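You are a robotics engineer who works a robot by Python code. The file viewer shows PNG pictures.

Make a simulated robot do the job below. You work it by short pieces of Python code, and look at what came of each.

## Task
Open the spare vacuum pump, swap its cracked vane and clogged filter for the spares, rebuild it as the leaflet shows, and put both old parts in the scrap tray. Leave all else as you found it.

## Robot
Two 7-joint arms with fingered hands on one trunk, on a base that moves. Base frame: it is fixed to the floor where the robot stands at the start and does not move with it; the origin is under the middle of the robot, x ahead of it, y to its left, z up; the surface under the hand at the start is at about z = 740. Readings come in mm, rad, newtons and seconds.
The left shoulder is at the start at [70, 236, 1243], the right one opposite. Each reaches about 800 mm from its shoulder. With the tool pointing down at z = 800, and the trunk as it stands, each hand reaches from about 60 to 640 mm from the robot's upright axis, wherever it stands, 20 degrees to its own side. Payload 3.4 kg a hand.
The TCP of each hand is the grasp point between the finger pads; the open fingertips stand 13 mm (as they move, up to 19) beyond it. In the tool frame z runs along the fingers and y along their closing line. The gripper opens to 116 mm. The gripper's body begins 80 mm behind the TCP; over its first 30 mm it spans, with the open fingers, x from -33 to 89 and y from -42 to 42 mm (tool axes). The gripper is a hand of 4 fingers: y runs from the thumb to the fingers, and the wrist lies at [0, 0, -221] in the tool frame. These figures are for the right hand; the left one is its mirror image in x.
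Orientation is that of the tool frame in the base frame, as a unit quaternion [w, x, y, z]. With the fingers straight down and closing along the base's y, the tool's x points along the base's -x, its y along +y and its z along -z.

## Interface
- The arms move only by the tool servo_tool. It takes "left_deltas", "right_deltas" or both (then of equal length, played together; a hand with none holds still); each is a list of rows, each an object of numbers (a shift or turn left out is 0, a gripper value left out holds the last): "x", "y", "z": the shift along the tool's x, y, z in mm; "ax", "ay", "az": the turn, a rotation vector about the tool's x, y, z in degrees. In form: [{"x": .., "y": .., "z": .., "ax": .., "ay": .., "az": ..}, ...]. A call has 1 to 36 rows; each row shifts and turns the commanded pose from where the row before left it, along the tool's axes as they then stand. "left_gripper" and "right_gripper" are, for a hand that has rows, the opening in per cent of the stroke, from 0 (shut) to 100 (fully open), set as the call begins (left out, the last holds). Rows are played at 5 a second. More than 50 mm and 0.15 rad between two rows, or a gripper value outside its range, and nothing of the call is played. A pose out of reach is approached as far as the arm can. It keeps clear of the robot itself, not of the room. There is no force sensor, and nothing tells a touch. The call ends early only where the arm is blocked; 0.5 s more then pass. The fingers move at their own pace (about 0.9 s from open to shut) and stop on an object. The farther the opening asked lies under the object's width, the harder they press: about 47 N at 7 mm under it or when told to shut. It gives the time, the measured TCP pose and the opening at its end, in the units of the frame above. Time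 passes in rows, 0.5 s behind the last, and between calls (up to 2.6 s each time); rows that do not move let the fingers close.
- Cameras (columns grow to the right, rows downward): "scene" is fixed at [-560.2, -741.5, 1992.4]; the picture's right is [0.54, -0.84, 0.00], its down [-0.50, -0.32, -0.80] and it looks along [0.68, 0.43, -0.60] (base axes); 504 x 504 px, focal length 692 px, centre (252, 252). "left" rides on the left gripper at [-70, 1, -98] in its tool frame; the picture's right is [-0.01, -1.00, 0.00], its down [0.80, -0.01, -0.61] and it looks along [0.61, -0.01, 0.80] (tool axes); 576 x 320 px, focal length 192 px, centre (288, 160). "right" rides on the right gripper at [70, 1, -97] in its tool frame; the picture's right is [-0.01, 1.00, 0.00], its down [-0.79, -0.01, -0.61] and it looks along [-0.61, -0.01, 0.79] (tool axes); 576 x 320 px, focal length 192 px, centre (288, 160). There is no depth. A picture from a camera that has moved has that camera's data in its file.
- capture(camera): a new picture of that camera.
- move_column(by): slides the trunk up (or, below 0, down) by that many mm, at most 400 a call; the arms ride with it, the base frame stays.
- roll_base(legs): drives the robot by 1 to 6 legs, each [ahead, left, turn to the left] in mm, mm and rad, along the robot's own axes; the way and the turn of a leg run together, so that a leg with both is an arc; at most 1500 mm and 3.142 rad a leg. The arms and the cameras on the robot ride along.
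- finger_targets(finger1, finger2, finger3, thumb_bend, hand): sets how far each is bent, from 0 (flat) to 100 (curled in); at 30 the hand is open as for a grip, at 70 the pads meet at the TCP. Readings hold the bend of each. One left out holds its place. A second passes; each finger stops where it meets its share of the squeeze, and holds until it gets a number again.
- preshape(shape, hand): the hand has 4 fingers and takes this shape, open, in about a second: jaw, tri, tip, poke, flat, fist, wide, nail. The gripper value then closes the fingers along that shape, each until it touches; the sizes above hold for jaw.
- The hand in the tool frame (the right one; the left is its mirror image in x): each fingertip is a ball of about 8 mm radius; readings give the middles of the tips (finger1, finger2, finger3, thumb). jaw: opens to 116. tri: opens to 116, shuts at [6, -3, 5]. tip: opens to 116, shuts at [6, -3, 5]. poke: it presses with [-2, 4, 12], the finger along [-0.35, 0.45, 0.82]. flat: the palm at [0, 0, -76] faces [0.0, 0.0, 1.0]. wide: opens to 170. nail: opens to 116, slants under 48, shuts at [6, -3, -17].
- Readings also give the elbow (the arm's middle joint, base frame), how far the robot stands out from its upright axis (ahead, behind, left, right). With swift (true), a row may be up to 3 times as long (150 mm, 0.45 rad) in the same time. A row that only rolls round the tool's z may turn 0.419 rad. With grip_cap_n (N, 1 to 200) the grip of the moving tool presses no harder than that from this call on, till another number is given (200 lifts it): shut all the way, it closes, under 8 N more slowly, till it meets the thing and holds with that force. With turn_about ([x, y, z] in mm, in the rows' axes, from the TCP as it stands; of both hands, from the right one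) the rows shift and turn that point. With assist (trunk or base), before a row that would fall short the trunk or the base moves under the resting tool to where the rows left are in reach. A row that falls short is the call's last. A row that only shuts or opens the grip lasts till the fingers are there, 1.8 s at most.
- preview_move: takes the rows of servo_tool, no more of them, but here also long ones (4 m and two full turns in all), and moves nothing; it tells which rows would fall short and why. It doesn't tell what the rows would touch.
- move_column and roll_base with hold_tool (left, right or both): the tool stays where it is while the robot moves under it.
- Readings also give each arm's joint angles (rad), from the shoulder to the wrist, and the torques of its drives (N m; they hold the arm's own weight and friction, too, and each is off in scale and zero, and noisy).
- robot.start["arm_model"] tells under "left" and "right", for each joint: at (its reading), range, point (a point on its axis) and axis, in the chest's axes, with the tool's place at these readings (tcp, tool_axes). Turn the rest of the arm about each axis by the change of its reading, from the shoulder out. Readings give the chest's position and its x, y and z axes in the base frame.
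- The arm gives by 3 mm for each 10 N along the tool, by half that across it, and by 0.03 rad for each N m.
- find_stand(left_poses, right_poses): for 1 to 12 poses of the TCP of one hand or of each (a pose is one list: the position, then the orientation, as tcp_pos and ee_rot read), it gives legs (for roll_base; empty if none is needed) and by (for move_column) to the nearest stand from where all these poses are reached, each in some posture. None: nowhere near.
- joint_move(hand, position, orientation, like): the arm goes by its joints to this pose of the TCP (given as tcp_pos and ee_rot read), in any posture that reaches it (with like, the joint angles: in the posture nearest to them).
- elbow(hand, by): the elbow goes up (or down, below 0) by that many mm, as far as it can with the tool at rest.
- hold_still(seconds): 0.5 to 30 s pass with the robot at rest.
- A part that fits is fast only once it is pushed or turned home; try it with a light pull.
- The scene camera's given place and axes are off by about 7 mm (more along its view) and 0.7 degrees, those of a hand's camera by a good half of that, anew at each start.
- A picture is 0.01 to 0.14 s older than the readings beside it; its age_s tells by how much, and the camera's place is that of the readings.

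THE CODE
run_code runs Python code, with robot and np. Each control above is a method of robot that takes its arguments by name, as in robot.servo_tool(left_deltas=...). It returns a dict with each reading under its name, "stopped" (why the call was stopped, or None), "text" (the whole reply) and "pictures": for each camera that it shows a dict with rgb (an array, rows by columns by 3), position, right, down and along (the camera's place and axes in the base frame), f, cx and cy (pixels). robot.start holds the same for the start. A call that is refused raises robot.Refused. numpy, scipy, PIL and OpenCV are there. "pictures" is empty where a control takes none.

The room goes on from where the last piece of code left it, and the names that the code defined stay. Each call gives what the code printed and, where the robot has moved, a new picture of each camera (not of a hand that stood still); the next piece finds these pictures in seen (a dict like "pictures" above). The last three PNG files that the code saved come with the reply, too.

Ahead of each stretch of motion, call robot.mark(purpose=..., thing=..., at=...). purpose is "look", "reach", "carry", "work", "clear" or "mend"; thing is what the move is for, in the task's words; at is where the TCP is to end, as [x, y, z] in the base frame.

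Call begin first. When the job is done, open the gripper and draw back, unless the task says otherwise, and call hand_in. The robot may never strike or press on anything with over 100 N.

Request:
begin()

```text
The code runs in /workdir/runs/start0.
time: 0.0
left_tcp_pos: [418.5, 387.1, 1145.1]
left_ee_rot: [0.0, 0.0, 1.0, -0.001]
left_grip_width: 116.1
left_shape: jaw
left_bend: [30.0, 30.0, 30.0, 30.0]
left_fingertips: [[-18.8, 66.3, 4.9], [18.8, 65.8, 5.8], [18.8, -66.2, 4.5], [-18.9, -67.0, 5.3]]
left_joint angles: [1.312, 1.316, -0.881, 1.84, -1.515, 2.009, -1.058]
left_joint torques: [8.32, 1.71, 8.32, -0.13, 0.05, -0.02, 0.01]
left_elbow: [162.5, 493.6, 1237.1]
right_tcp_pos: [562.4, -88.6, 1138.9]
right_ee_rot: [-0.001, 0.0, 1.0, -0.001]
right_grip_width: 116.0
right_shape: jaw
right_bend: [30.0, 30.0, 30.0, 30.0]
right_fingertips: [[19.0, 65.7, 5.5], [-19.1, 66.5, 4.4], [-18.4, -66.7, 4.7], [19.1, -65.9, 5.4]]
right_joint angles: [1.627, 0.262, -1.246, 1.087, -1.684, 1.894, 2.388]
right_joint torques: [14.52, 0.68, 6.0, 0.39, -0.04, 0.03, -0.16]
right_elbow: [338.8, -276.9, 1269.6]
trunk travel left (down, up): [-750.0, 190.0]
robot x, y, heading: [2.4, 1.3, 0.002]
stands out: [613.0, 263.0, 564.0, 354.0]
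chest position: [4.1, 1.5, 1242.6]
chest axes: [[1.0, 0.0, -0.0029], [0.0, 1.0, -0.0012], [0.0029, 0.0012, 1.0]]
at 0 s; pictures: scene, right, left
```

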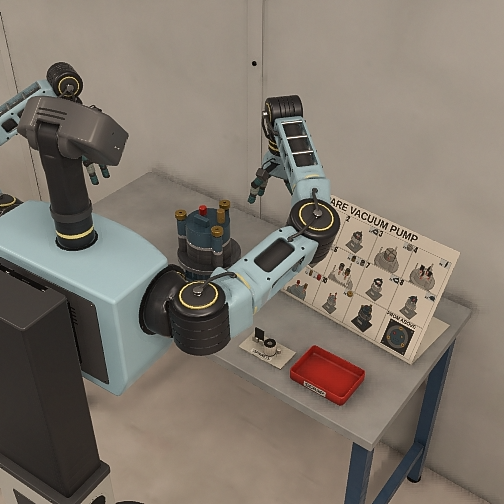

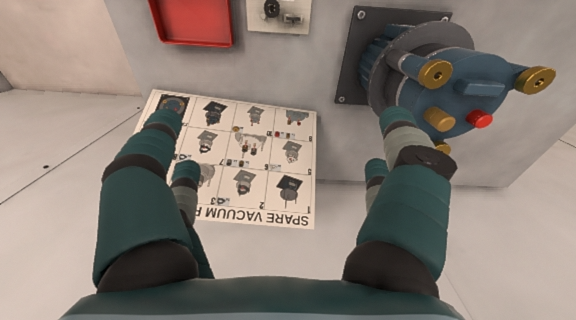

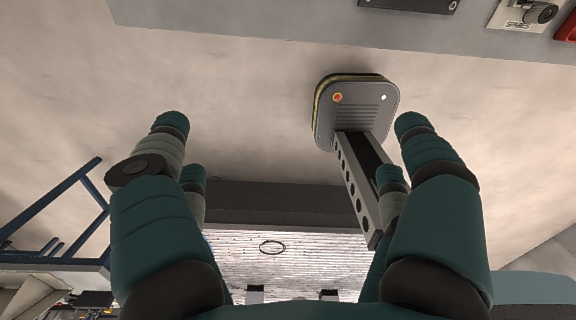

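```python
import numpy as np, cv2
from PIL import Image
print(robot.start.keys())
P=robot.start['pictures']
for k,v in P.items():
    print(k,{a:b for a,b in v.items() if a!='rgb'})
def save(img,name,box=None,s=1):
    if box: img=img[box[1]:box[3],box[0]:box[2]]
    im=Image.fromarray(img.astype(np.uint8)); im=im.resize((int(im.width*s),int(im.height*s)),Image.LANCZOS); im.save(name)
save(P['scene']['rgb'],'a.png',(270,180,480,380),5)
save(P['scene']['rgb'],'b.png',(150,170,380,420),4)
save(P['right']['rgb'],'c.png',None,2.5)
print(robot.start['arm_model'])
```

```text
dict_keys(['stopped', 'text', 'time', 'left_tcp_pos', 'left_ee_rot', 'left_grip_width', 'left_shape', 'left_bend', 'left_fingertips', 'left_joint angles', 'left_joint torques', 'left_elbow', 'right_tcp_pos', 'right_ee_rot', 'right_grip_width', 'right_shape', 'right_bend', 'right_fingertips', 'right_joint angles', 'right_joint torques', 'right_elbow', 'trunk travel left (down, up)', 'robot x, y, heading', 'stands out', 'chest position', 'chest axes', 'pictures', 'arm_model'])
scene {'position': array([-560.2, -741.5, 1992.4]), 'right': array([ 0.5396, -0.8419,  0.    ]), 'down': array([-0.5015, -0.3215, -0.8032]), 'along': array([ 0.6762,  0.4334, -0.5957]), 'f': 692.4, 'cx': 252.0, 'cy': 252.0, 'age_s': 0.073}
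right {'position': array([ 492.3,  -87.7, 1236.8]), 'right': array([ 0.0109,  1.    , -0.0016]), 'down': array([ 0.7958, -0.0077,  0.6055]), 'along': array([ 0.6054, -0.0078, -0.7958]), 'f': 192.1, 'cx': 288.0, 'cy': 160.0, 'age_s': 0.048}
left {'position': array([ 487.4,  386.9, 1242.3]), 'right': array([ 0.0091, -1.    ,  0.0011]), 'down': array([-0.7943, -0.0066,  0.6074]), 'along': array([-0.6074, -0.0063, -0.7944]), 'f': 192.1, 'cx': 288.0, 'cy': 160.0, 'age_s': 0.028}
{'left': {'at': [1.31196, 1.31598, -0.88087, 1.8401, -1.51547, 2.00922, -1.05715], 'range': [[-1.15192, 2.96706], [-0.40143, 2.56563], [-2.56563, 2.56563], [0.03491, 2.51327], [-2.86234, 2.86234], [-2.00713, 2.00713], [-3.00197, 3.00197]], 'point': [[66.3, 167.7, 0.5], [66.3, 234.6, 0.6], [86.4, 314.0, -4.6], [158.4, 493.7, -4.3], [248.2, 475.7, 38.8], [410.5, 383.8, 127.1], [410.8, 383.9, 72.1]], 'axis': [[0.0, -1.0, -0.0012], [0.253, -0.0011, 0.9675], [-0.2438, -0.9678, 0.0626], [0.4008, -0.1594, -0.9022], [-0.7864, 0.4453, -0.428], [0.4914, 0.8709, 0.0032], [-0.0049, -0.0009, 1.0]], 'slides': [False, False, False, False, False, False, False], 'tcp': [411.6, 384.0, -94.3], 'tool_axes': [[-1.0, 0.0001, -0.0049], [0.0001, 1.0, 0.0009], [0.0049, 0.0009, -1.0]]}, 'right': {'at': [1.62734, 0.26145, -1.24651, 1.08699, -1.68424, 1.89455, 2.38726], 'range': [[-1.15192, 2.96706], [-0.40143, 2.56563], [-2.56563, 2.56563], [0.03491, 2.51327], [-2.86234, 2.86234], [-2.00713, 2.00713], [-3.00197, 3.00197]], 'point': [[66.3, -170.7, 0.1], [66.3, -237.6, 0.0], [145.5, -258.8, 4.7], [336.6, -282.0, 25.2], [421.0, -233.8, 53.5], [554.8, -91.4, 119.9], [555.0, -91.3, 64.9]], 'axis': [[0.0, -1.0, -0.0012], [0.0594, 0.0012, -0.9982], [0.9643, -0.2585, 0.0571], [-0.1385, -0.309, 0.9409], [0.6483, 0.69, 0.322], [-0.7282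, 0.6853, -0.0025], [0.0046, 0.0013, -1.0]], 'slides': [False, False, False, False, False, False, False], 'tcp': [555.8, -91.1, -101.5], 'tool_axes': [[-1.0, 0.0008, -0.0046], [0.0008, 1.0, 0.0013], [0.0046, 0.0013, -1.0]]}}
at 0 s; pictures: a.png, b.png, c.png
```

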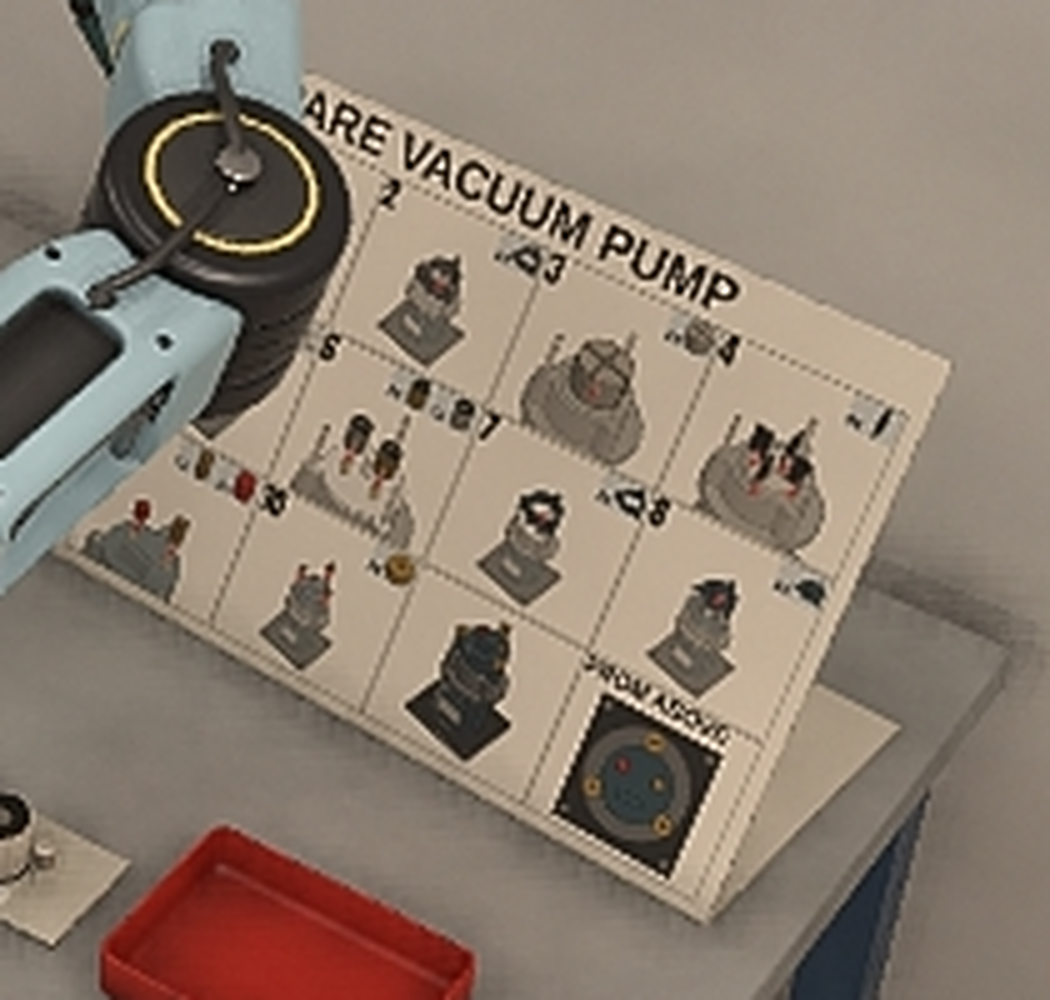

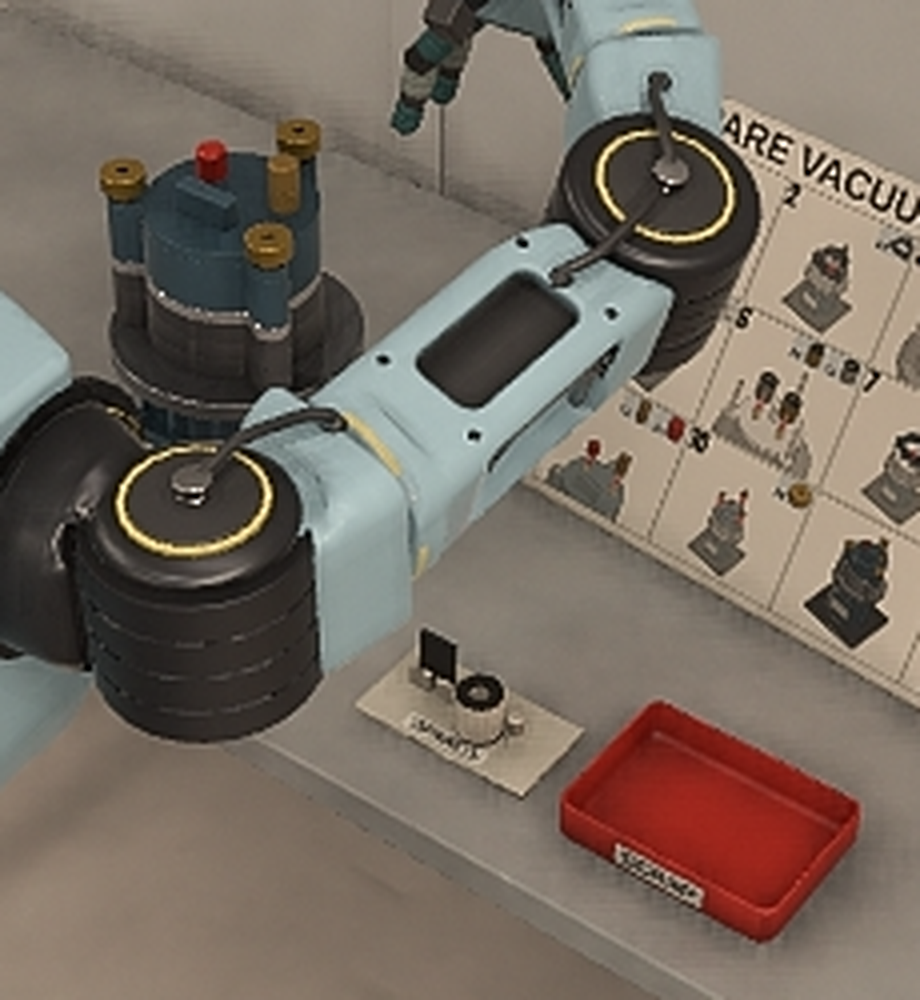

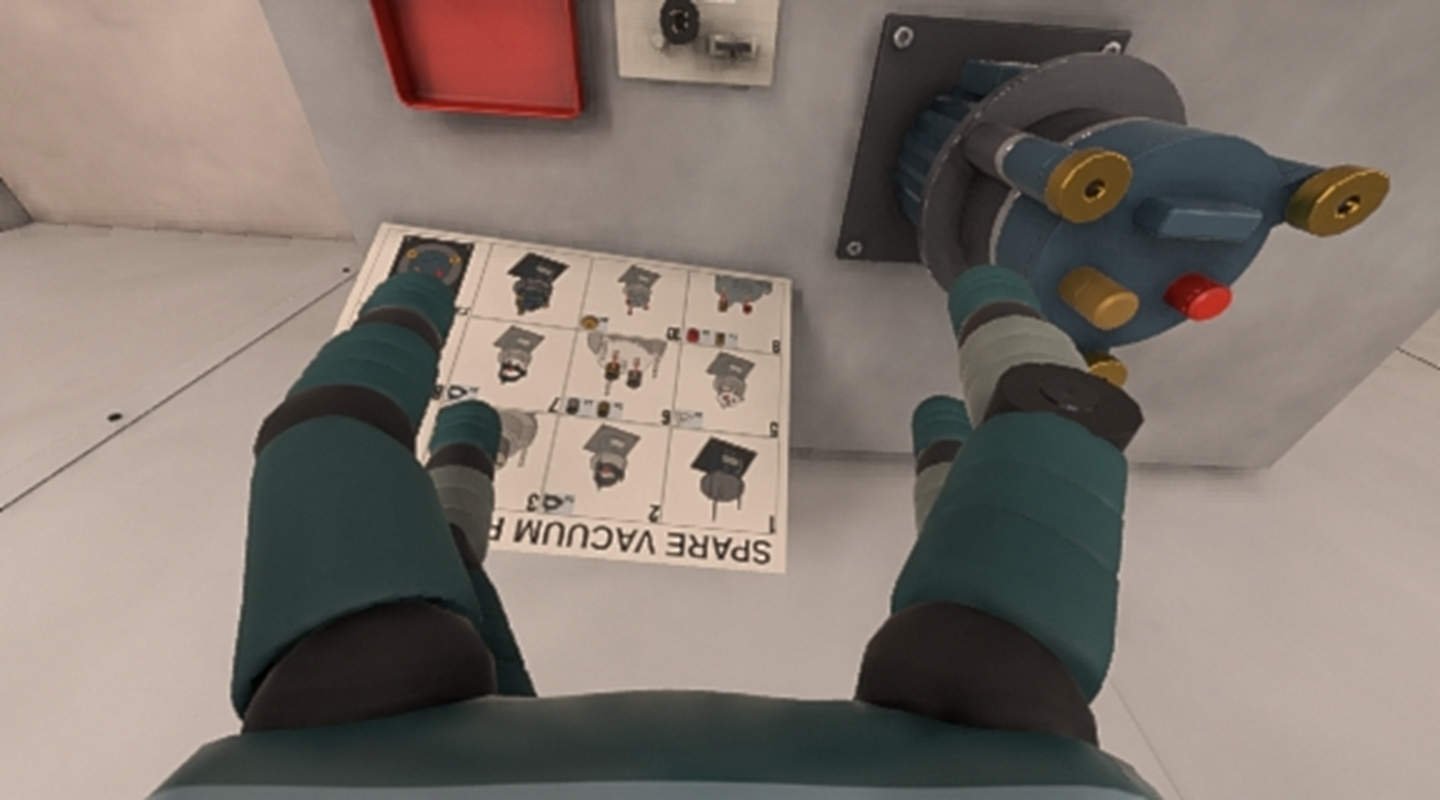

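```python
from scipy.spatial.transform import Rotation as Rot
np.set_printoptions(precision=1,suppress=True,linewidth=150)
def ray(p,u,v):
    d=p['along']+p['right']*(u-p['cx'])/p['f']+p['down']*(v-p['cy'])/p['f']
    return np.array(p['position'],float),d/np.linalg.norm(d)
def onz(p,u,v,z):
    o,d=ray(p,u,v); return o+d*(z-o[2])/d[2]
def proj(p,X):
    d=np.array(X,float)-p['position']; z=d@p['along']
    return np.stack([p['cx']+p['f']*(d@p['right'])/z,p['cy']+p['f']*(d@p['down'])/z],-1)
def tri(*obs):
    A=np.zeros((3,3));b=np.zeros(3)
    for p,u,v in obs:
        o,d=ray(p,u,v);M=np.eye(3)-np.outer(d,d);A+=M;b+=M@o
    X=np.linalg.solve(A,b)
    return X,[proj(p,X)-[u,v] for p,u,v in obs]
S0=P['scene'];R0=P['right'];L0=P['left']
def sb(x,y): return (S0,150+x/4-.375,170+y/4-.375)
def sa(x,y): return (S0,270+x/5-.4,180+y/5-.4)
def rc(x,y): return (R0,x/2.5-.3,y/2.5-.3)
print('nutA',tri(sb(268,238),rc(1095,188)))
print('nutB',tri(sb(123,171),rc(1348,205)))
print('red',tri(sb(211,147),rc(1212,302)))
print('brass',tri(sb(284,160),rc(1118,308)))
print('nutC',tri(sb(298,130),rc(1107,374)))
print('filter',tri(sb(480,690),rc(680,20)))
print('vane',tri(sb(438,637),rc(735,48)))
print('leaf BR',tri(sa(708,922),rc(383,224)))
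print('tray far right',tri(sb(858,808),rc(403,108)))
print('tray far left',tri(sb(660,702),rc(580,116)))
print('mat',tri(sb(583,732),rc(618,76)))
for n,(u,v) in dict(leafBL=(792,279),leafBR=(383,224),plate1=(886,15),plate2=(1130,32),plate3=(837,258),tb=(1270,467),tb2=(790,450)).items():
    print(n,onz(*rc(u,v),740))
for n,(u,v) in dict(c1=(152,171),c2=(472,310),c3=(371,446)).items(): print(n,onz(S0,u,v,740))
print('leaf TR',sa(951,362), ray(*sa(951,362)))
print(onz(L0,112,26,740),onz(L0,575,64,740))
save(np.rot90(R0['rgb'],2),'a.png',(250,80,440,240),6)
```

```text
nutA (array([ 538.5,   56.9, 1049.2]), [array([2.1, 1.9]), array([8.9, 0.1])])
nutB (array([ 552.9,  177.4, 1038.7]), [array([1.9, 4.3]), array([15. ,  4.6])])
red (array([ 589.7,  135. , 1051.1]), [array([2.3, 4.4]), array([13.5,  5.1])])
brass (array([ 576.8,   69.8, 1075.5]), [array([2.5, 3.1]), array([12.2,  3. ])])
nutC (array([ 609.6,   82.6, 1073.8]), [array([2.3, 3.4]), array([11. ,  4.3])])
filter (array([ 485.3, -118.6,  818.5]), [array([-1.2,  0.1]), array([-1.4,  1.2])])
vane (array([500.2, -80.3, 831.3]), [array([-0.8, -0. ]), array([-0.9,  0.7])])
leaf BR (array([ 640.5, -421.5,  769.2]), [array([-3.1,  2.4]), array([-2. ,  3.4])])
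tray far right (array([ 539., -345.,  794.]), [array([-1.9,  1. ]), array([-1.4,  2.1])])
tray far left (array([ 546.3, -205.4,  801.3]), [array([-2.9,  0.9]), array([-2.5,  2.9])])
mat (array([ 518.9, -172.1,  782.8]), [array([-1.4,  0.3]), array([-1.3,  1.3])])
leafBL [704.3 -13.1 740. ]
leafBR [ 641.1 -433.5  740. ]
plate1 [480.7  44.9 740. ]
plate2 [493.7 247.  740. ]
plate3 [681.4  32.7 740. ]
tb [998.5 701.8 740. ]
tb2 [958.4   4.1 740. ]
c1 [1079.6  737.7  740. ]
c2 [ 961.7 -479.   740. ]
c3 [ 398.7 -438.4  740. ]
leaf TR ({'position': array([-560.2, -741.5, 1992.4]), 'right': array([ 0.5, -0.8,  0. ]), 'down': array([-0.5, -0.3, -0.8]), 'along': array([ 0.7,  0.4, -0.6]), 'f': 692.4, 'cx': 252.0, 'cy': 252.0, 'age_s': 0.073, 'rgb': array([[[158, 147, 132],
        [156, 145, 131],
        [158, 148, 134],
        ...,
        [168, 156, 143],
        [167, 155, 142],
        [167, 155, 142]],

       [[160, 149, 134],
        [160, 149, 135],
        [161, 150, 135],
        ...,
        [169, 156, 143],
        [167, 156, 143],
        [167, 155, 142]],

       [[159, 148, 133],
        [161, 149, 135],
        [162, 150, 135],
        ...,
        [170, 157, 144],
        [167, 156, 142],
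        [167, 156, 143]],

       ...,

       [[167, 149, 131],
        [167, 149, 131],
        [168, 149, 133],
        ...,
        [124, 112, 100],
        [125, 113, 101],
        [128, 116, 102]],

       [[168, 151, 132],
        [169, 150, 133],
        [168, 149, 132],
        ...,
        [123, 111,  99],
        [123, 111,  99],
        [126, 114, 100]],

       [[165, 149, 130],
        [168, 150, 132],
        [168, 150, 133],
        ...,
        [123, 110,  98],
        [122, 110,  98],
        [126, 114, 102]]], shape=(504, 504, 3), dtype=uint8)}, 459.8, 252.0) (array([-560.2, -741.5, 1992.4]), array([ 0.8,  0.2, -0.6]))
[462.  763.7 740. ] [ 397.2 -299.   740. ]
at 0 s; pictures: a.png
```

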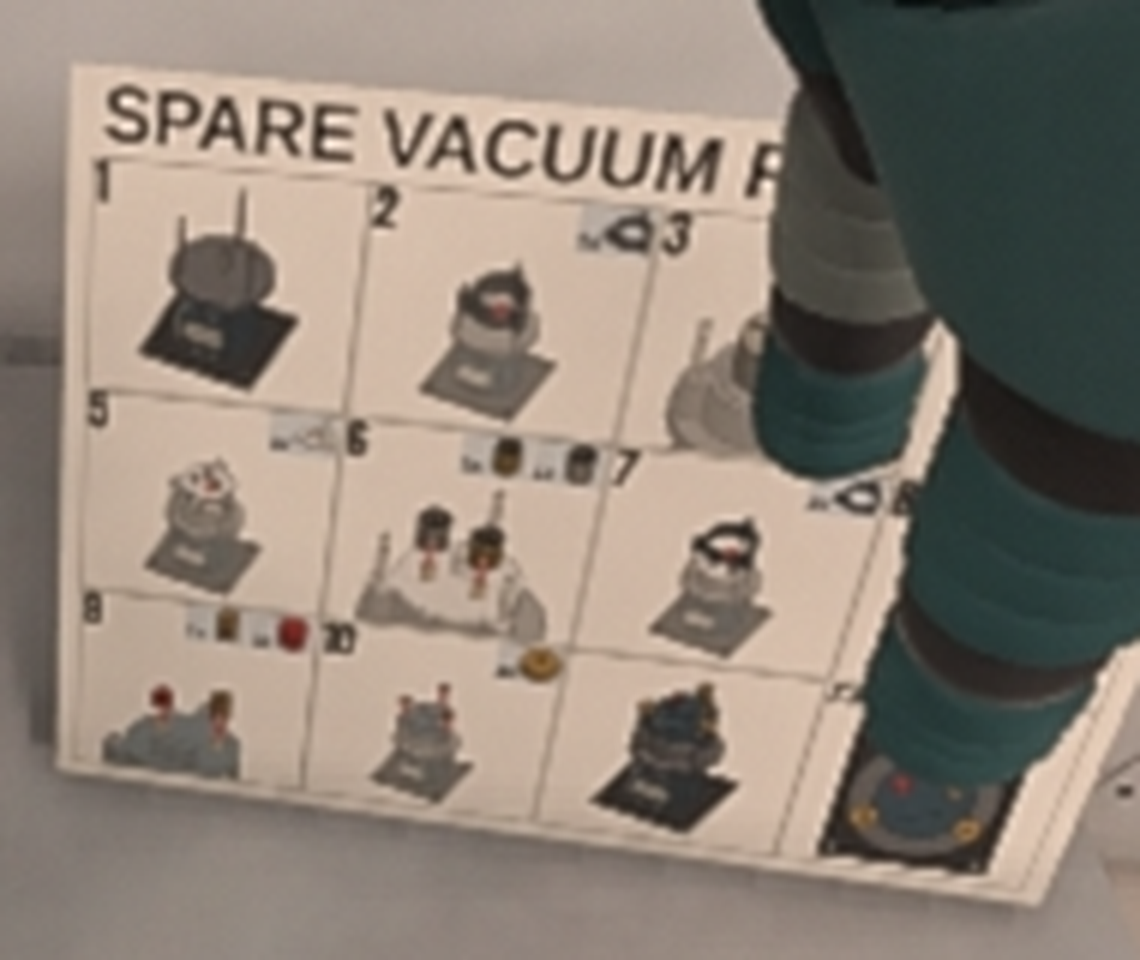

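```python
for z in (0,150,250,300):
    print(z,[onz(L0,u,v,z) for u,v in ((325,75),(395,78),(316,140),(400,110))])
BL=onz(*rc(792,279),742);BR=onz(*rc(383,224),742)
e=(BR-BL)/np.linalg.norm(BR-BL)
o,d=ray(*rc(785,572)); TL=o+d*((BL-o)@e)/(d@e); print('TL',TL, TL-BL)
o,d=ray(*sa(951,362)); BRs=onz(*sa(708,922),742); print(BRs); TR=o+d*((BRs-o)@e)/(d@e); print('TR',TR,TR-BRs)
save(S0['rgb'],'a.png',None,2.2)
save(L0['rgb'],'b.png',None,2.2)
```

```text
0 [array([190.3, 157.8,   0. ]), array([ 176.8, -274.3,   -0. ]), array([-270.9,  167.6,    0. ]), array([ -28.6, -380. ,    0. ])]
150 [array([226.2, 185.5, 150. ]), array([ 214.3, -194.5,  150. ]), array([-179.3,  194.1,  150. ]), array([  33.7, -287.4,  150. ])]
250 [array([250.1, 203.9, 250. ]), array([ 239.3, -141.2,  250. ]), array([-118.3,  211.7,  250. ]), array([  75.2, -225.7,  250. ])]
300 [array([262.1, 213.2, 300. ]), array([ 251.8, -114.6,  300. ]), array([-87.8, 220.6, 300. ]), array([  96. , -194.8,  300. ])]
TL [859.5 -36.9 997.6] [156.  -23.5 255.6]
[ 679.  -417.8  742. ]
TR [ 833.2 -441.  1002. ] [154.2 -23.2 260. ]
at 0 s; pictures: a.png, b.png
```

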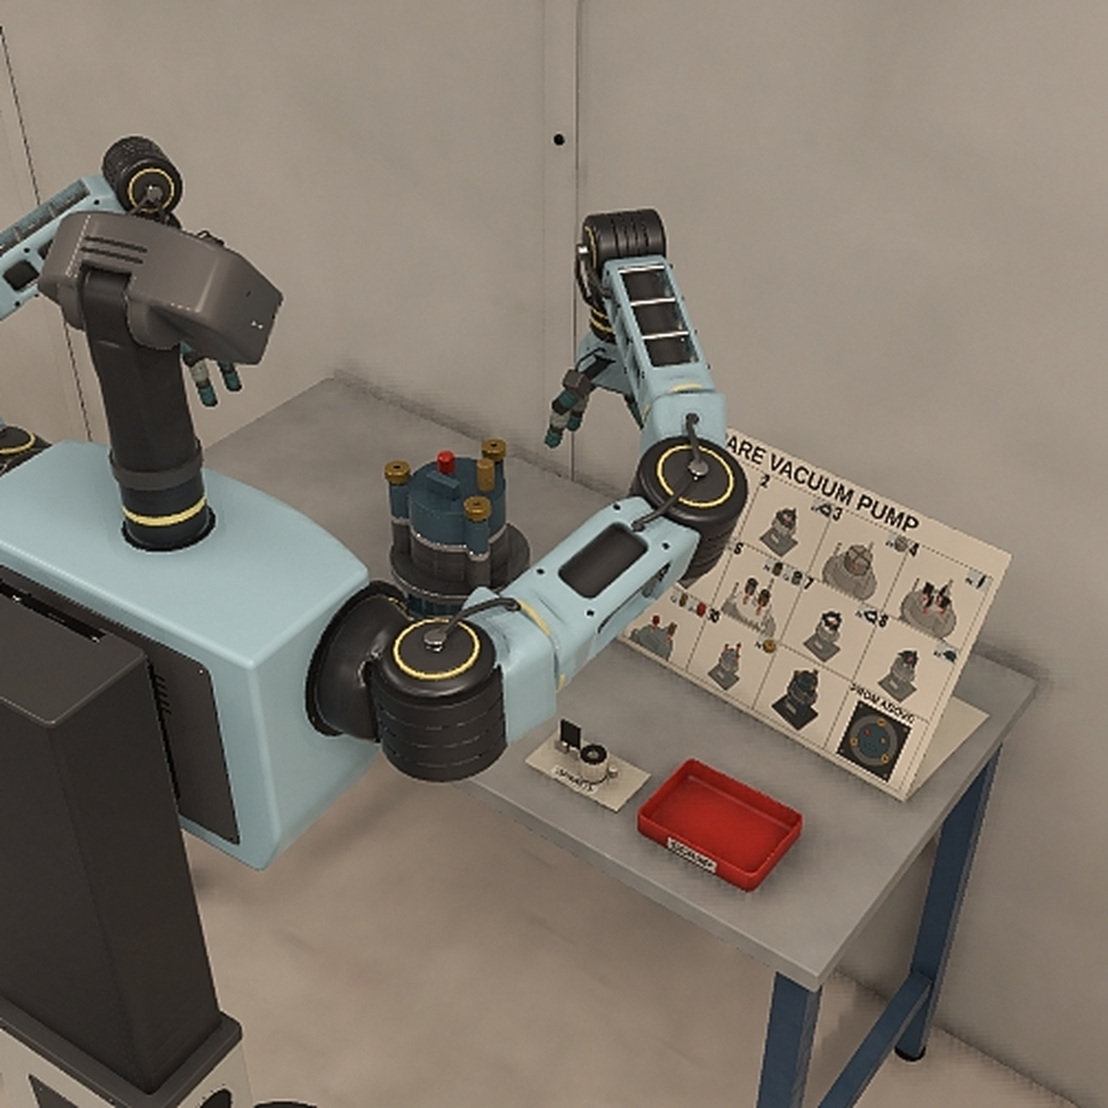

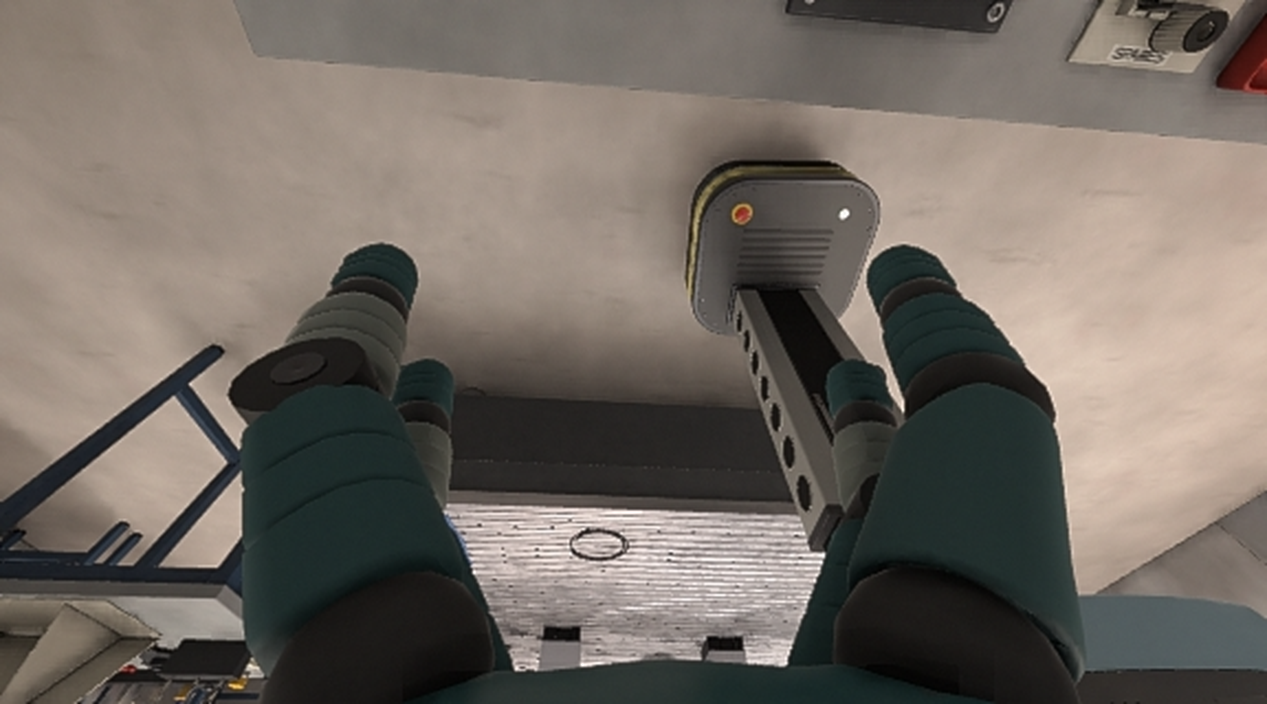

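```python
from scipy.spatial.transform import Slerp
from scipy.optimize import least_squares
np.set_printoptions(precision=2,suppress=True,linewidth=160)
def q2R(q): return Rot.from_quat([q[1],q[2],q[3],q[0]]).as_matrix()
def R2q(R):
    q=Rot.from_matrix(R).as_quat(); return [float(q[3]),float(q[0]),float(q[1]),float(q[2])]
def Rz(d): return Rot.from_euler('z',d,degrees=True).as_matrix()
def Ry(d): return Rot.from_euler('y',d,degrees=True).as_matrix()
def Rx(d): return Rot.from_euler('x',d,degrees=True).as_matrix()
D0=np.array([[-1,0,0],[0,1,0],[0,0,-1.]])
def down(yaw): return Rz(yaw)@D0
def yawof(R): return np.degrees(np.arctan2(-R[0,1],R[1,1]))
last=robot.start
def meas(h,r=None):
    r=r or last
    return np.array(r[h+'_tcp_pos'],float),q2R(r[h+'_ee_rot'])
cmd={h:meas(h) for h in('left','right')}
AM=robot.start['arm_model']
def fk_chest(h,q,full=False):
    m=AM[h];T=np.eye(4);pts=[]
    for i in range(7):
        p=np.array(m['point'][i]);a=np.array(m['axis'][i]);a=a/np.linalg.norm(a)
        pts.append(T[:3,:3]@p+T[:3,3])
        R=Rot.from_rotvec(a*(q[i]-m['at'][i])).as_matrix();A=np.eye(4);A[:3,:3]=R;A[:3,3]=p-R@p;T=T@A
    pos=T[:3,:3]@np.array(m['tcp'])+T[:3,3];R=T[:3,:3]@np.array(m['tool_axes']).T
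    return (pos,R,pts) if full else (pos,R)
def ik(h,pos,R,q0,chest):
    m=AM[h];lo,hi=np.array(m['range']).T
    def f(q):
        p,Rr=fk_chest(h,q)
        return np.r_[p+chest-pos,300*Rot.from_matrix(Rr@R.T).as_rotvec(),0.5*(q-q0)]
    s=least_squares(f,np.clip(q0,lo+.03,hi-.03),bounds=(lo+.02,hi-.02))
    return s.x,np.linalg.norm(s.fun[:6])
def show(r=None,hands=('left','right')):
    r=r or last
    if r['stopped']: print('STOPPED',r['stopped'])
    for h in hands:
        p,R=meas(h,r)
        e=Rot.from_matrix(R@cmd[h][1].T).as_rotvec(degrees=True)
        print(h,'t',r['time'],'pos',p,'yaw %.1f'%yawof(R),'z',R[:,2],'err',p-cmd[h][0],e,'w',r[h+'_grip_width'],r[h+'_shape'],'\n   q',np.array(r[h+'_joint angles']),'tau',np.array(r[h+'_joint torques']),'bend',r[h+'_bend'])
def plan(start,wps,v=40,w=0.13,blend=25,vend=6,acc=14):
    # smooth path through waypoints (pos,R[,vmax]); returns poses, one per row
    pts=[start]+[(np.array(a[0],float),a[1]) for a in wps]
    vs=[a[2] if len(a)>2 else v for a in wps]
    Ps=[];Rs=[];V=[]
    for i in range(len(wps)):
        (p0,r0),(p1,r1)=pts[i],pts[i+1]
        rv=Rot.from_matrix(r1@r0.T).as_rotvec()
        L=max(np.linalg.norm(p1-p0),np.linalg.norm(rv)*v/w,1e-3);n=max(1,int(np.ceil(L/1.0)))
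        for k in range(0 if i==0 else 1,n+1):
            Ps.append(p0+(p1-p0)*k/n);Rs.append(Rot.from_rotvec(rv*k/n).as_matrix()@r0);V.append(vs[i])
    Ps=np.array(Ps);V=np.array(V,float);N=len(Ps)
    if blend and N>5:
        C=np.vstack([np.zeros(3),np.cumsum(Ps,0)]);Q=Ps.copy()
        for k in range(N):
            b=int(min(blend,k,N-1-k,max(2,V[max(0,k-blend):k+blend+1].min())));Q[k]=(C[k+b+1]-C[k-b])/(2*b+1)
        Ps=Q
    ds=np.array([max(np.linalg.norm(Ps[k+1]-Ps[k]),np.linalg.norm(Rot.from_matrix(Rs[k+1]@Rs[k].T).as_rotvec())*v/w,1e-6) for k in range(N-1)])
    V[0]=min(V[0],10);V[-1]=min(V[-1],vend)
    for k in range(1,N): V[k]=min(V[k],np.sqrt(V[k-1]**2+2*acc*ds[k-1]))
    for k in range(N-2,-1,-1): V[k]=min(V[k],np.sqrt(V[k+1]**2+2*acc*ds[k]))
    t=np.r_[0,np.cumsum(ds/((V[1:]+V[:-1])/2))];n=max(1,int(np.ceil(t[-1]-1e-6)))
    out=[]
    for j in range(1,n+1):
        x=np.interp(t[-1]*j/n,t,np.arange(N));k=min(int(x),N-2);a=x-k
        rv=Rot.from_matrix(Rs[k+1]@Rs[k].T).as_rotvec()
        out.append((Ps[k]*(1-a)+Ps[k+1]*a,Rot.from_rotvec(rv*a).as_matrix()@Rs[k]))
    return out
def rows(start,poses):
    out=[];p,R=start
    for p1,R1 in poses:
        d=R.T@(p1-p);a=Rot.from_matrix(R.T@R1).as_rotvec(degrees=True)
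        out.append(dict(zip(('x','y','z','ax','ay','az'),[round(float(x),4) for x in np.r_[d,a]])));p,R=p1,R1
    return out
def play(paths,grip=None,**kw):
    global last
    grip=grip or {}
    n=max(len(p) for p in paths.values())
    paths={h:list(p)+[p[-1]]*(n-len(p)) for h,p in paths.items()}
    for i in range(0,n,36):
        a={}
        for h,p in paths.items():
            a[h+'_deltas']=rows(cmd[h],p[i:i+36])
            if i==0 and grip.get(h) is not None: a[h+'_gripper']=float(grip[h])
        last=robot.servo_tool(**a,**kw)
        if last['stopped']:
            print('STOPPED',last['stopped']);print(last['text'])
            for h in paths: cmd[h]=meas(h)
            return last
        for h,p in paths.items(): cmd[h]=p[i:i+36][-1]
    return last
def go(h,wps,grip=None,cap=None,hold=0,**kw):
    p=plan(cmd[h],wps,**kw);p=p+[p[-1]]*hold
    return play({h:p},{h:grip},**({'grip_cap_n':cap} if cap else {}))
def prev(h,wps,**kw):
    r=robot.preview_move(**{h+'_deltas':rows(cmd[h],plan(cmd[h],wps,**kw))[:36]});print(r['text'][:600])
def sync():
    for h in cmd: cmd[h]=meas(h)
def mark(p,t,at): robot.mark(purpose=p,thing=t,at=[float(x) for x in at])
for cz in (1243,1320):
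  chest=np.array([134,131,cz])
  for h,pos,yaw in (('right',(587,140,1100),0),('right',(587,140,1000),0),('right',(637,140,1100),30),('right',(490,-110,770),0),('right',(480,-280,800),0),('left',(587,140,1150),-120),('left',(587,140,1000),-120),('left',(550,400,760),-120),('left',(650,450,760),-120)):
    q,e=ik(h,np.array(pos),down(yaw),np.array(AM[h]['at']),chest);print(cz,h,pos,yaw,q,round(e,1))
```

```text
1243 right (587, 140, 1100) 0 [ 1.52  0.19 -1.27  1.48 -1.65  1.86  2.84] 0.0
1243 right (587, 140, 1000) 0 [ 1.35  0.22 -1.38  1.51 -1.8   1.7   2.83] 0.0
1243 right (637, 140, 1100) 30 [ 1.56  0.11 -1.29  1.21 -1.68  1.83  2.14] 0.0
1243 right (490, -110, 770) 0 [ 0.92  1.02 -1.65  1.9  -2.14  1.11  2.6 ] 0.0
1243 right (480, -280, 800) 0 [ 1.04  1.43 -1.73  1.84 -1.86  0.95  2.08] 0.0
1243 left (587, 140, 1150) -120 [ 1.56  0.21 -1.16  1.48 -1.62  1.97 -2.41] 0.0
1243 left (587, 140, 1000) -120 [ 1.32  0.29 -1.35  1.58 -1.81  1.72 -2.42] 0.0
1243 left (550, 400, 760) -120 [ 0.85  0.94 -1.48  1.63 -2.04  1.12 -2.89] 0.0
1243 left (650, 450, 760) -120 [ 1.4   0.7  -2.21  1.27 -1.57  0.8  -2.98] 32.5
1320 right (587, 140, 1100) 0 [ 1.38  0.22 -1.35  1.52 -1.76  1.74  2.84] 0.0
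1320 right (587, 140, 1000) 0 [ 1.22  0.21 -1.46  1.46 -1.91  1.57  2.8 ] 0.0
1320 right (637, 140, 1100) 30 [ 1.43  0.13 -1.37  1.25 -1.76  1.7   2.14] 0.0
1320 right (490, -110, 770) 0 [ 0.79  0.87 -1.66  1.63 -2.21  0.96  2.56] 0.0
1320 right (480, -280, 800) 0 [ 0.87  1.25 -1.72  1.6  -1.9   0.78  2.08] 0.0
1320 left (587, 140, 1150) -120 [ 1.43  0.26 -1.26  1.56 -1.71  1.85 -2.41] 0.0
1320 left (587, 140, 1000) -120 [ 1.21  0.28 -1.44  1.52 -1.91  1.57 -2.45] 0.0
1320 left (550, 400, 760) -120 [ 0.78  0.78 -1.54  1.34 -2.06  0.95 -2.95] 0.0
1320 left (650, 450, 760) -120 [ 1.21  0.57 -2.23  1.05 -1.57  0.66 -2.98] 45.1
at 0 s; pictures: none, as the robot has not moved
```

```python
mark('reach','spare vacuum pump',[692,41,1139])
last=robot.roll_base(legs=[[125,130,0]]);sync();show();print(last['robot x, y, heading'],last['chest position'])
CAM={'right':np.array([70,1,-97.]),'left':np.array([-70,1,-98.])}
Rl=Rz(-8.5)@Ry(-19)@D0
view=Rl@np.array([-.61,0,.79]);print(view,Rl[:,2])
C=np.array([750,-235,872.])
pl=C-view*205-Rl@CAM['right'];print(pl)
prev('right',[(pl+[-20,60,120],Rl),(pl,Rl)])
```

```text
left t 2.0 pos [ 542.2  519.9 1143.5] yaw 0.2 z [-0.   -0.01 -1.  ] err [0. 0. 0.] [0. 0. 0.] w 116.1 jaw 
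   q [ 1.31  1.31 -0.88  1.84 -1.51  2.01 -1.06] tau [ 8.68  1.89  8.65 -0.11  0.14  0.02  0.01] bend [30.0, 30.0, 30.0, 30.0]
right t 2.0 pos [ 688.    45.3 1138.8] yaw 0.1 z [-0. -0. -1.] err [0. 0. 0.] [0. 0. 0.] w 116.0 jaw 
   q [ 1.63  0.26 -1.25  1.08 -1.68  1.9   2.39] tau [14.31  1.25  6.21  0.4   0.04  0.13 -0.11] bend [30.0, 30.0, 30.0, 30.0]
[128.6, 126.6, 0.007] [128.6, 133.2, 1243.1]
[ 0.82 -0.12 -0.55] [ 0.32 -0.05 -0.95]
[ 677.46 -225.17  915.49]
every row is in reach
right fingertips at the last pose, as now bent (base frame): [[669.0, -160.0, 904.0], [705.0, -165.0, 917.0], [685.0, -296.0, 916.0], [650.0, -291.0, 904.0]]
at 2 s; pictures: scene, right, left
```

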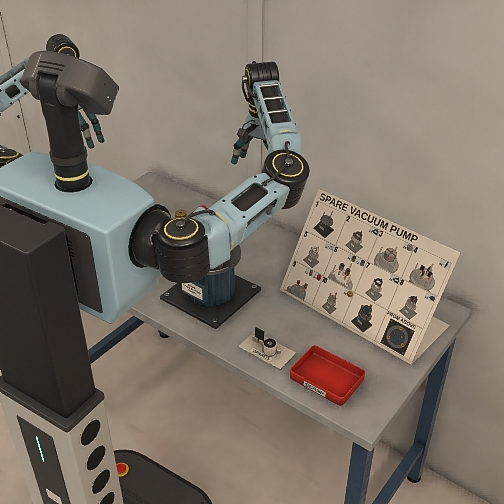

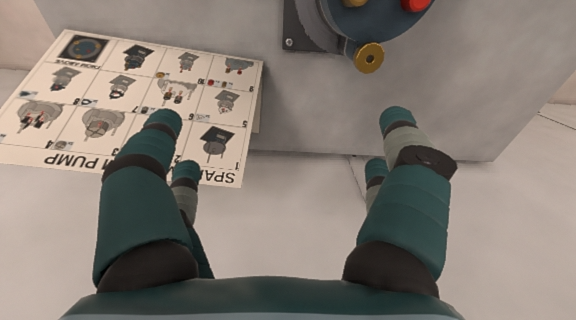

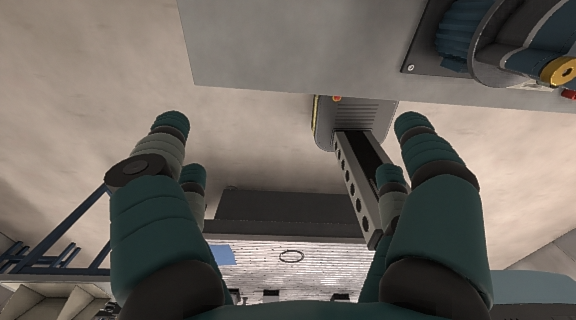

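```python
LOG={'S0':S0,'R0':R0,'L0':L0}
def keep(name,cam,p=None,r=None):
    r=r or last
    p=dict(p or seen[cam])
    if cam!='scene':
        p['tcp'],p['R']=meas(cam,r);p['hand']=cam;p['tips']=np.array(r[cam+'_fingertips'])
    LOG[name]=p;return p
keep('R0','right',R0,robot.start);keep('L0','left',L0,robot.start)
keep('S1','scene');keep('R1','right');keep('L1','left')
p1=pl-e*100+view*12
mark('look','leaflet',p1)
go('right',[(np.array([680,-70,1060]),Rz(-4)@Ry(-9)@D0),(p1,Rl)]);show(hands=['right'])
def snap(name,cam,s=2.5,rot=0,fn=None):
    r=robot.capture(camera=cam);p=keep(name,cam,r['pictures'][cam])
    if s: save(np.rot90(p['rgb'],rot),fn or name+'.png',None,s)
    return p
R2=snap('R2','right',0)
save(np.rot90(R2['rgb'],2),'a.png',(150,20,430,320),4)
```

```text
right t 9.5 pos [ 243.4 -517.1  612.6] yaw -4.5 z [ 0.17 -0.02 -0.99] err [4064.41 4217.92 4212.06] [0.85 9.08 3.97] w 115.7 jaw 
   q [-0.01  0.88 -1.32  0.19 -0.01  0.68 -0.08] tau [ 0.29 12.4   1.06 -4.3   0.03 -0.02 -0.13] bend [30.0, 30.0, 30.0, 30.0]
at 10 s; pictures: scene, right, left, a.png
```

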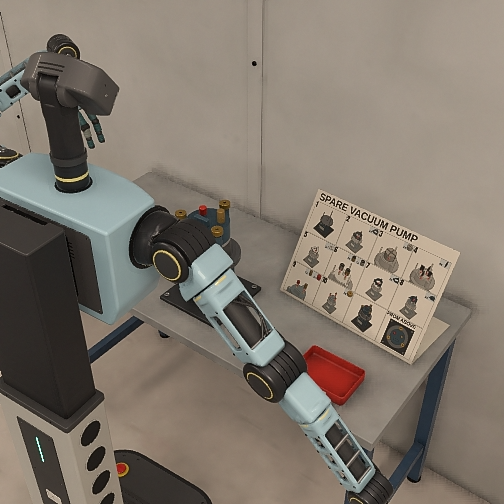

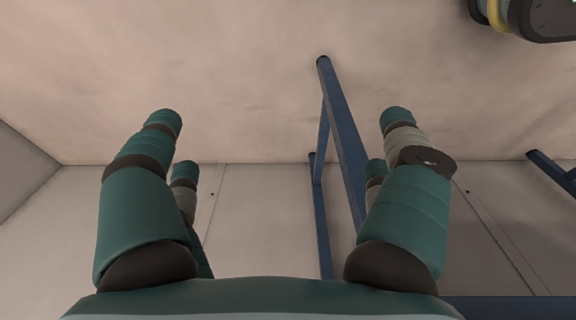

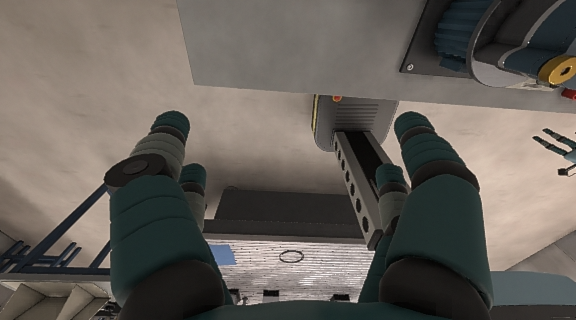

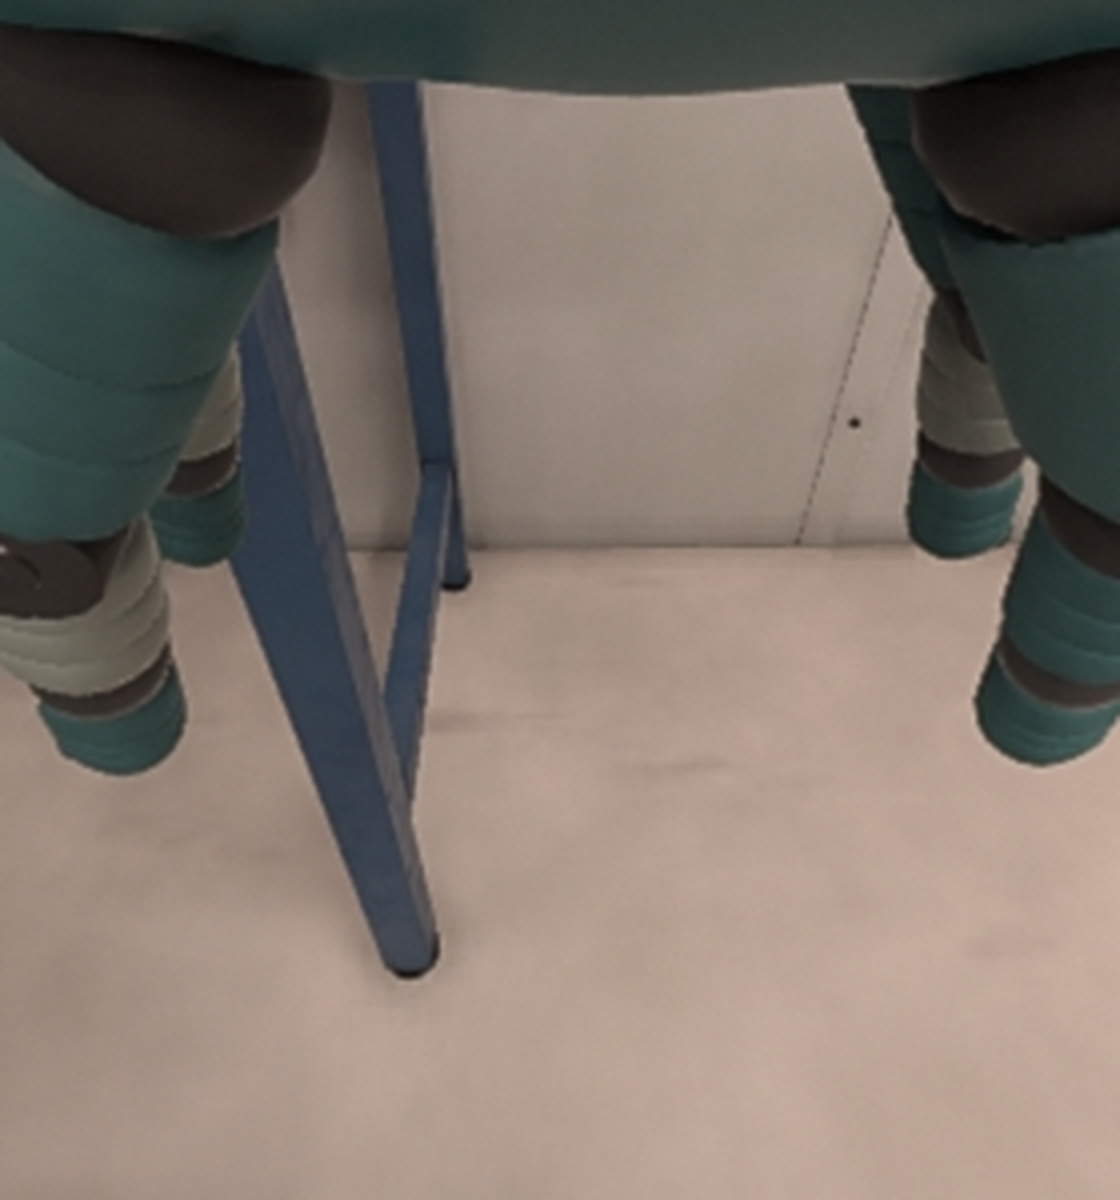

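```python
print(last['text']); print(e,p1)
a=LOG['S1']['rgb'].astype(float);b=seen['scene']['rgb'].astype(float)
save(np.hstack([a[300:460,220:420],b[300:460,220:420]]),'a.png',None,3.5)
save(np.clip(np.abs(a-b)*4,0,255),'b.png',None,2)
```

```text
time: 9.5
left_tcp_pos: [542.0, 515.8, 1146.0]
left_ee_rot: [0.0, 0.0, 1.0, -0.001]
left_grip_width: 116.1
left_shape: jaw
left_bend: [30.0, 30.0, 30.0, 30.0]
left_fingertips: [[-18.8, 66.3, 4.9], [18.8, 65.8, 5.8], [18.8, -66.2, 4.5], [-18.9, -67.0, 5.3]]
left_joint angles: [1.311, 1.309, -0.883, 1.831, -1.52, 2.009, -1.061]
left_joint torques: [8.61, 1.74, 8.09, -0.17, 0.05, -0.1, 0.05]
left_elbow: [285.9, 627.9, 1239.0]
right_tcp_pos: [243.4, -517.1, 612.6]
right_ee_rot: [0.086, 0.039, 0.995, -0.005]
right_grip_width: 115.7
right_shape: jaw
right_bend: [30.0, 30.0, 30.0, 30.0]
right_fingertips: [[19.0, 65.7, 5.5], [-19.1, 66.5, 4.4], [-18.4, -66.7, 4.7], [19.1, -65.9, 5.4]]
right_joint angles: [-0.012, 0.878, -1.318, 0.194, -0.009, 0.682, -0.077]
right_joint torques: [0.29, 12.4, 1.06, -4.3, 0.03, -0.02, -0.13]
right_elbow: [196.6, -298.0, 1049.2]
right hand out of reach, approached as far as the arm can: row 1 (row 1: the arm is stretched; short by 39.0 mm and 0.0 rad)
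right joints allow a turn about the tool's z of: [3.142, -2.967]
trunk travel left (down, up): [-750.0, 190.0]
robot x, y, heading: [128.6, 126.5, 0.005]
stands out: [514.0, 263.0, 562.0, 726.0]
chest position: [125.4, 128.7, 1241.9]
chest axes: [[1.0, 0.0026, -0.0012], [-0.0026, 1.0, 0.0004], [0.0012, -0.0004, 1.0]]
45.083685761338145 [-3821.01 -4735.02 -3599.46]
at 10 s; pictures: a.png, b.png
```

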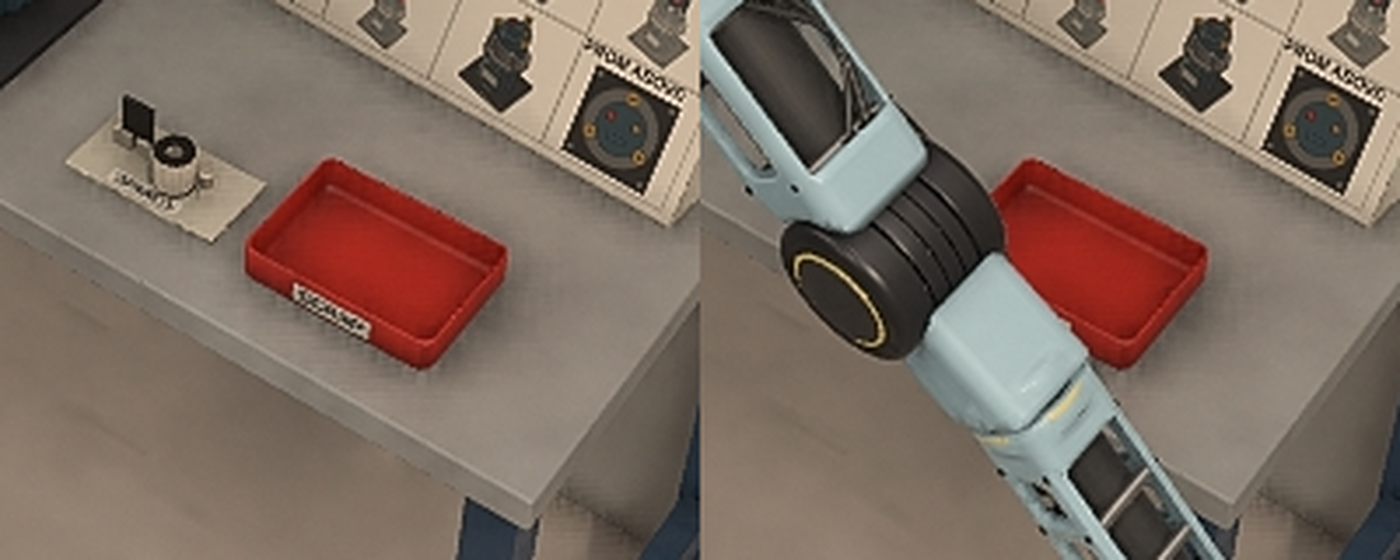

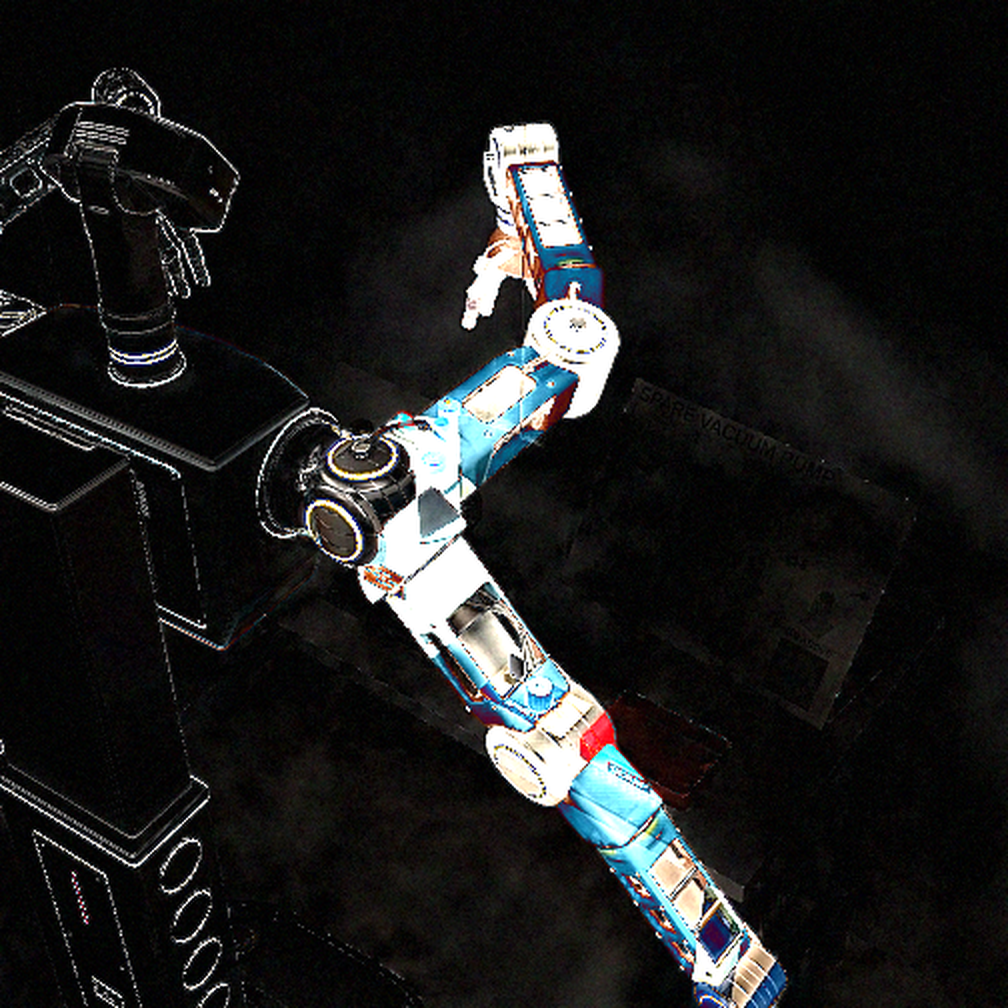

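```python
BOUNDS=np.array([[200,-560,600],[800,700,1300]])
def play(paths,grip=None,**kw):
    global last
    grip=grip or {}
    n=max(len(p) for p in paths.values())
    assert n<=150,'path too long'
    for h,p in paths.items():
        assert np.linalg.norm(meas(h)[0]-cmd[h][0])<15,'cmd and measured differ'
        for x,R in p:
            assert (x>=BOUNDS[0]).all() and (x<=BOUNDS[1]).all(),('out of bounds',x)
            assert x[0]<330 or x[2]>742,('table',x)
    paths={h:list(p)+[p[-1]]*(n-len(p)) for h,p in paths.items()}
    for i in range(0,n,36):
        a={}
        for h,p in paths.items():
            a[h+'_deltas']=rows(cmd[h],p[i:i+36])
            if i==0 and grip.get(h) is not None: a[h+'_gripper']=float(grip[h])
        last=robot.servo_tool(**a,**kw)
        if last['stopped'] or 'out of reach' in last['text'] or 'short by' in last['text']:
            print(last['text'])
            for h in paths: cmd[h]=meas(h)
            raise RuntimeError('move stopped: '+str(last['stopped']))
        for h,p in paths.items(): cmd[h]=p[i:i+36][-1]
    return last
sync()
print(robot.preview_move(right_deltas=[{'x':0}])['text'])
p,R=meas('right');print(p+np.array(last['right_fingertips'])@R.T)
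LEAF_E=np.array([-0.149,-0.989,0]);LEAF_VIEW=Rl@np.array([-.61,0,.79])
pR=pl+LEAF_E*100+LEAF_VIEW*12;pL=pl-LEAF_E*100+LEAF_VIEW*12;print(pR,pL)
prev('right',[(np.array([255,-470,760]),cmd['right'][1]),(np.array([330,-430,900]),Rl),(np.array([560,-335,935]),Rl),(pR,Rl)])
```

```text
every row is in reach
right fingertips at the last pose, as now bent (base frame): [[230.0, -449.0, 605.0], [268.0, -452.0, 611.0], [258.0, -584.0, 612.0], [220.0, -581.0, 605.0]]
[[ 230.84 -450.24  603.71]
 [ 268.13 -452.35  611.33]
 [ 257.04 -585.09  611.35]
 [ 220.39 -581.42  604.21]]
[ 672.46 -325.55  908.91] [ 702.26 -127.75  908.91]
every row is in reach
right fingertips at the last pose, as now bent (base frame): [[665.0, -256.0, 899.0], [700.0, -262.0, 912.0], [681.0, -392.0, 911.0], [646.0, -387.0, 899.0]]
at 10 s; pictures: scene
```

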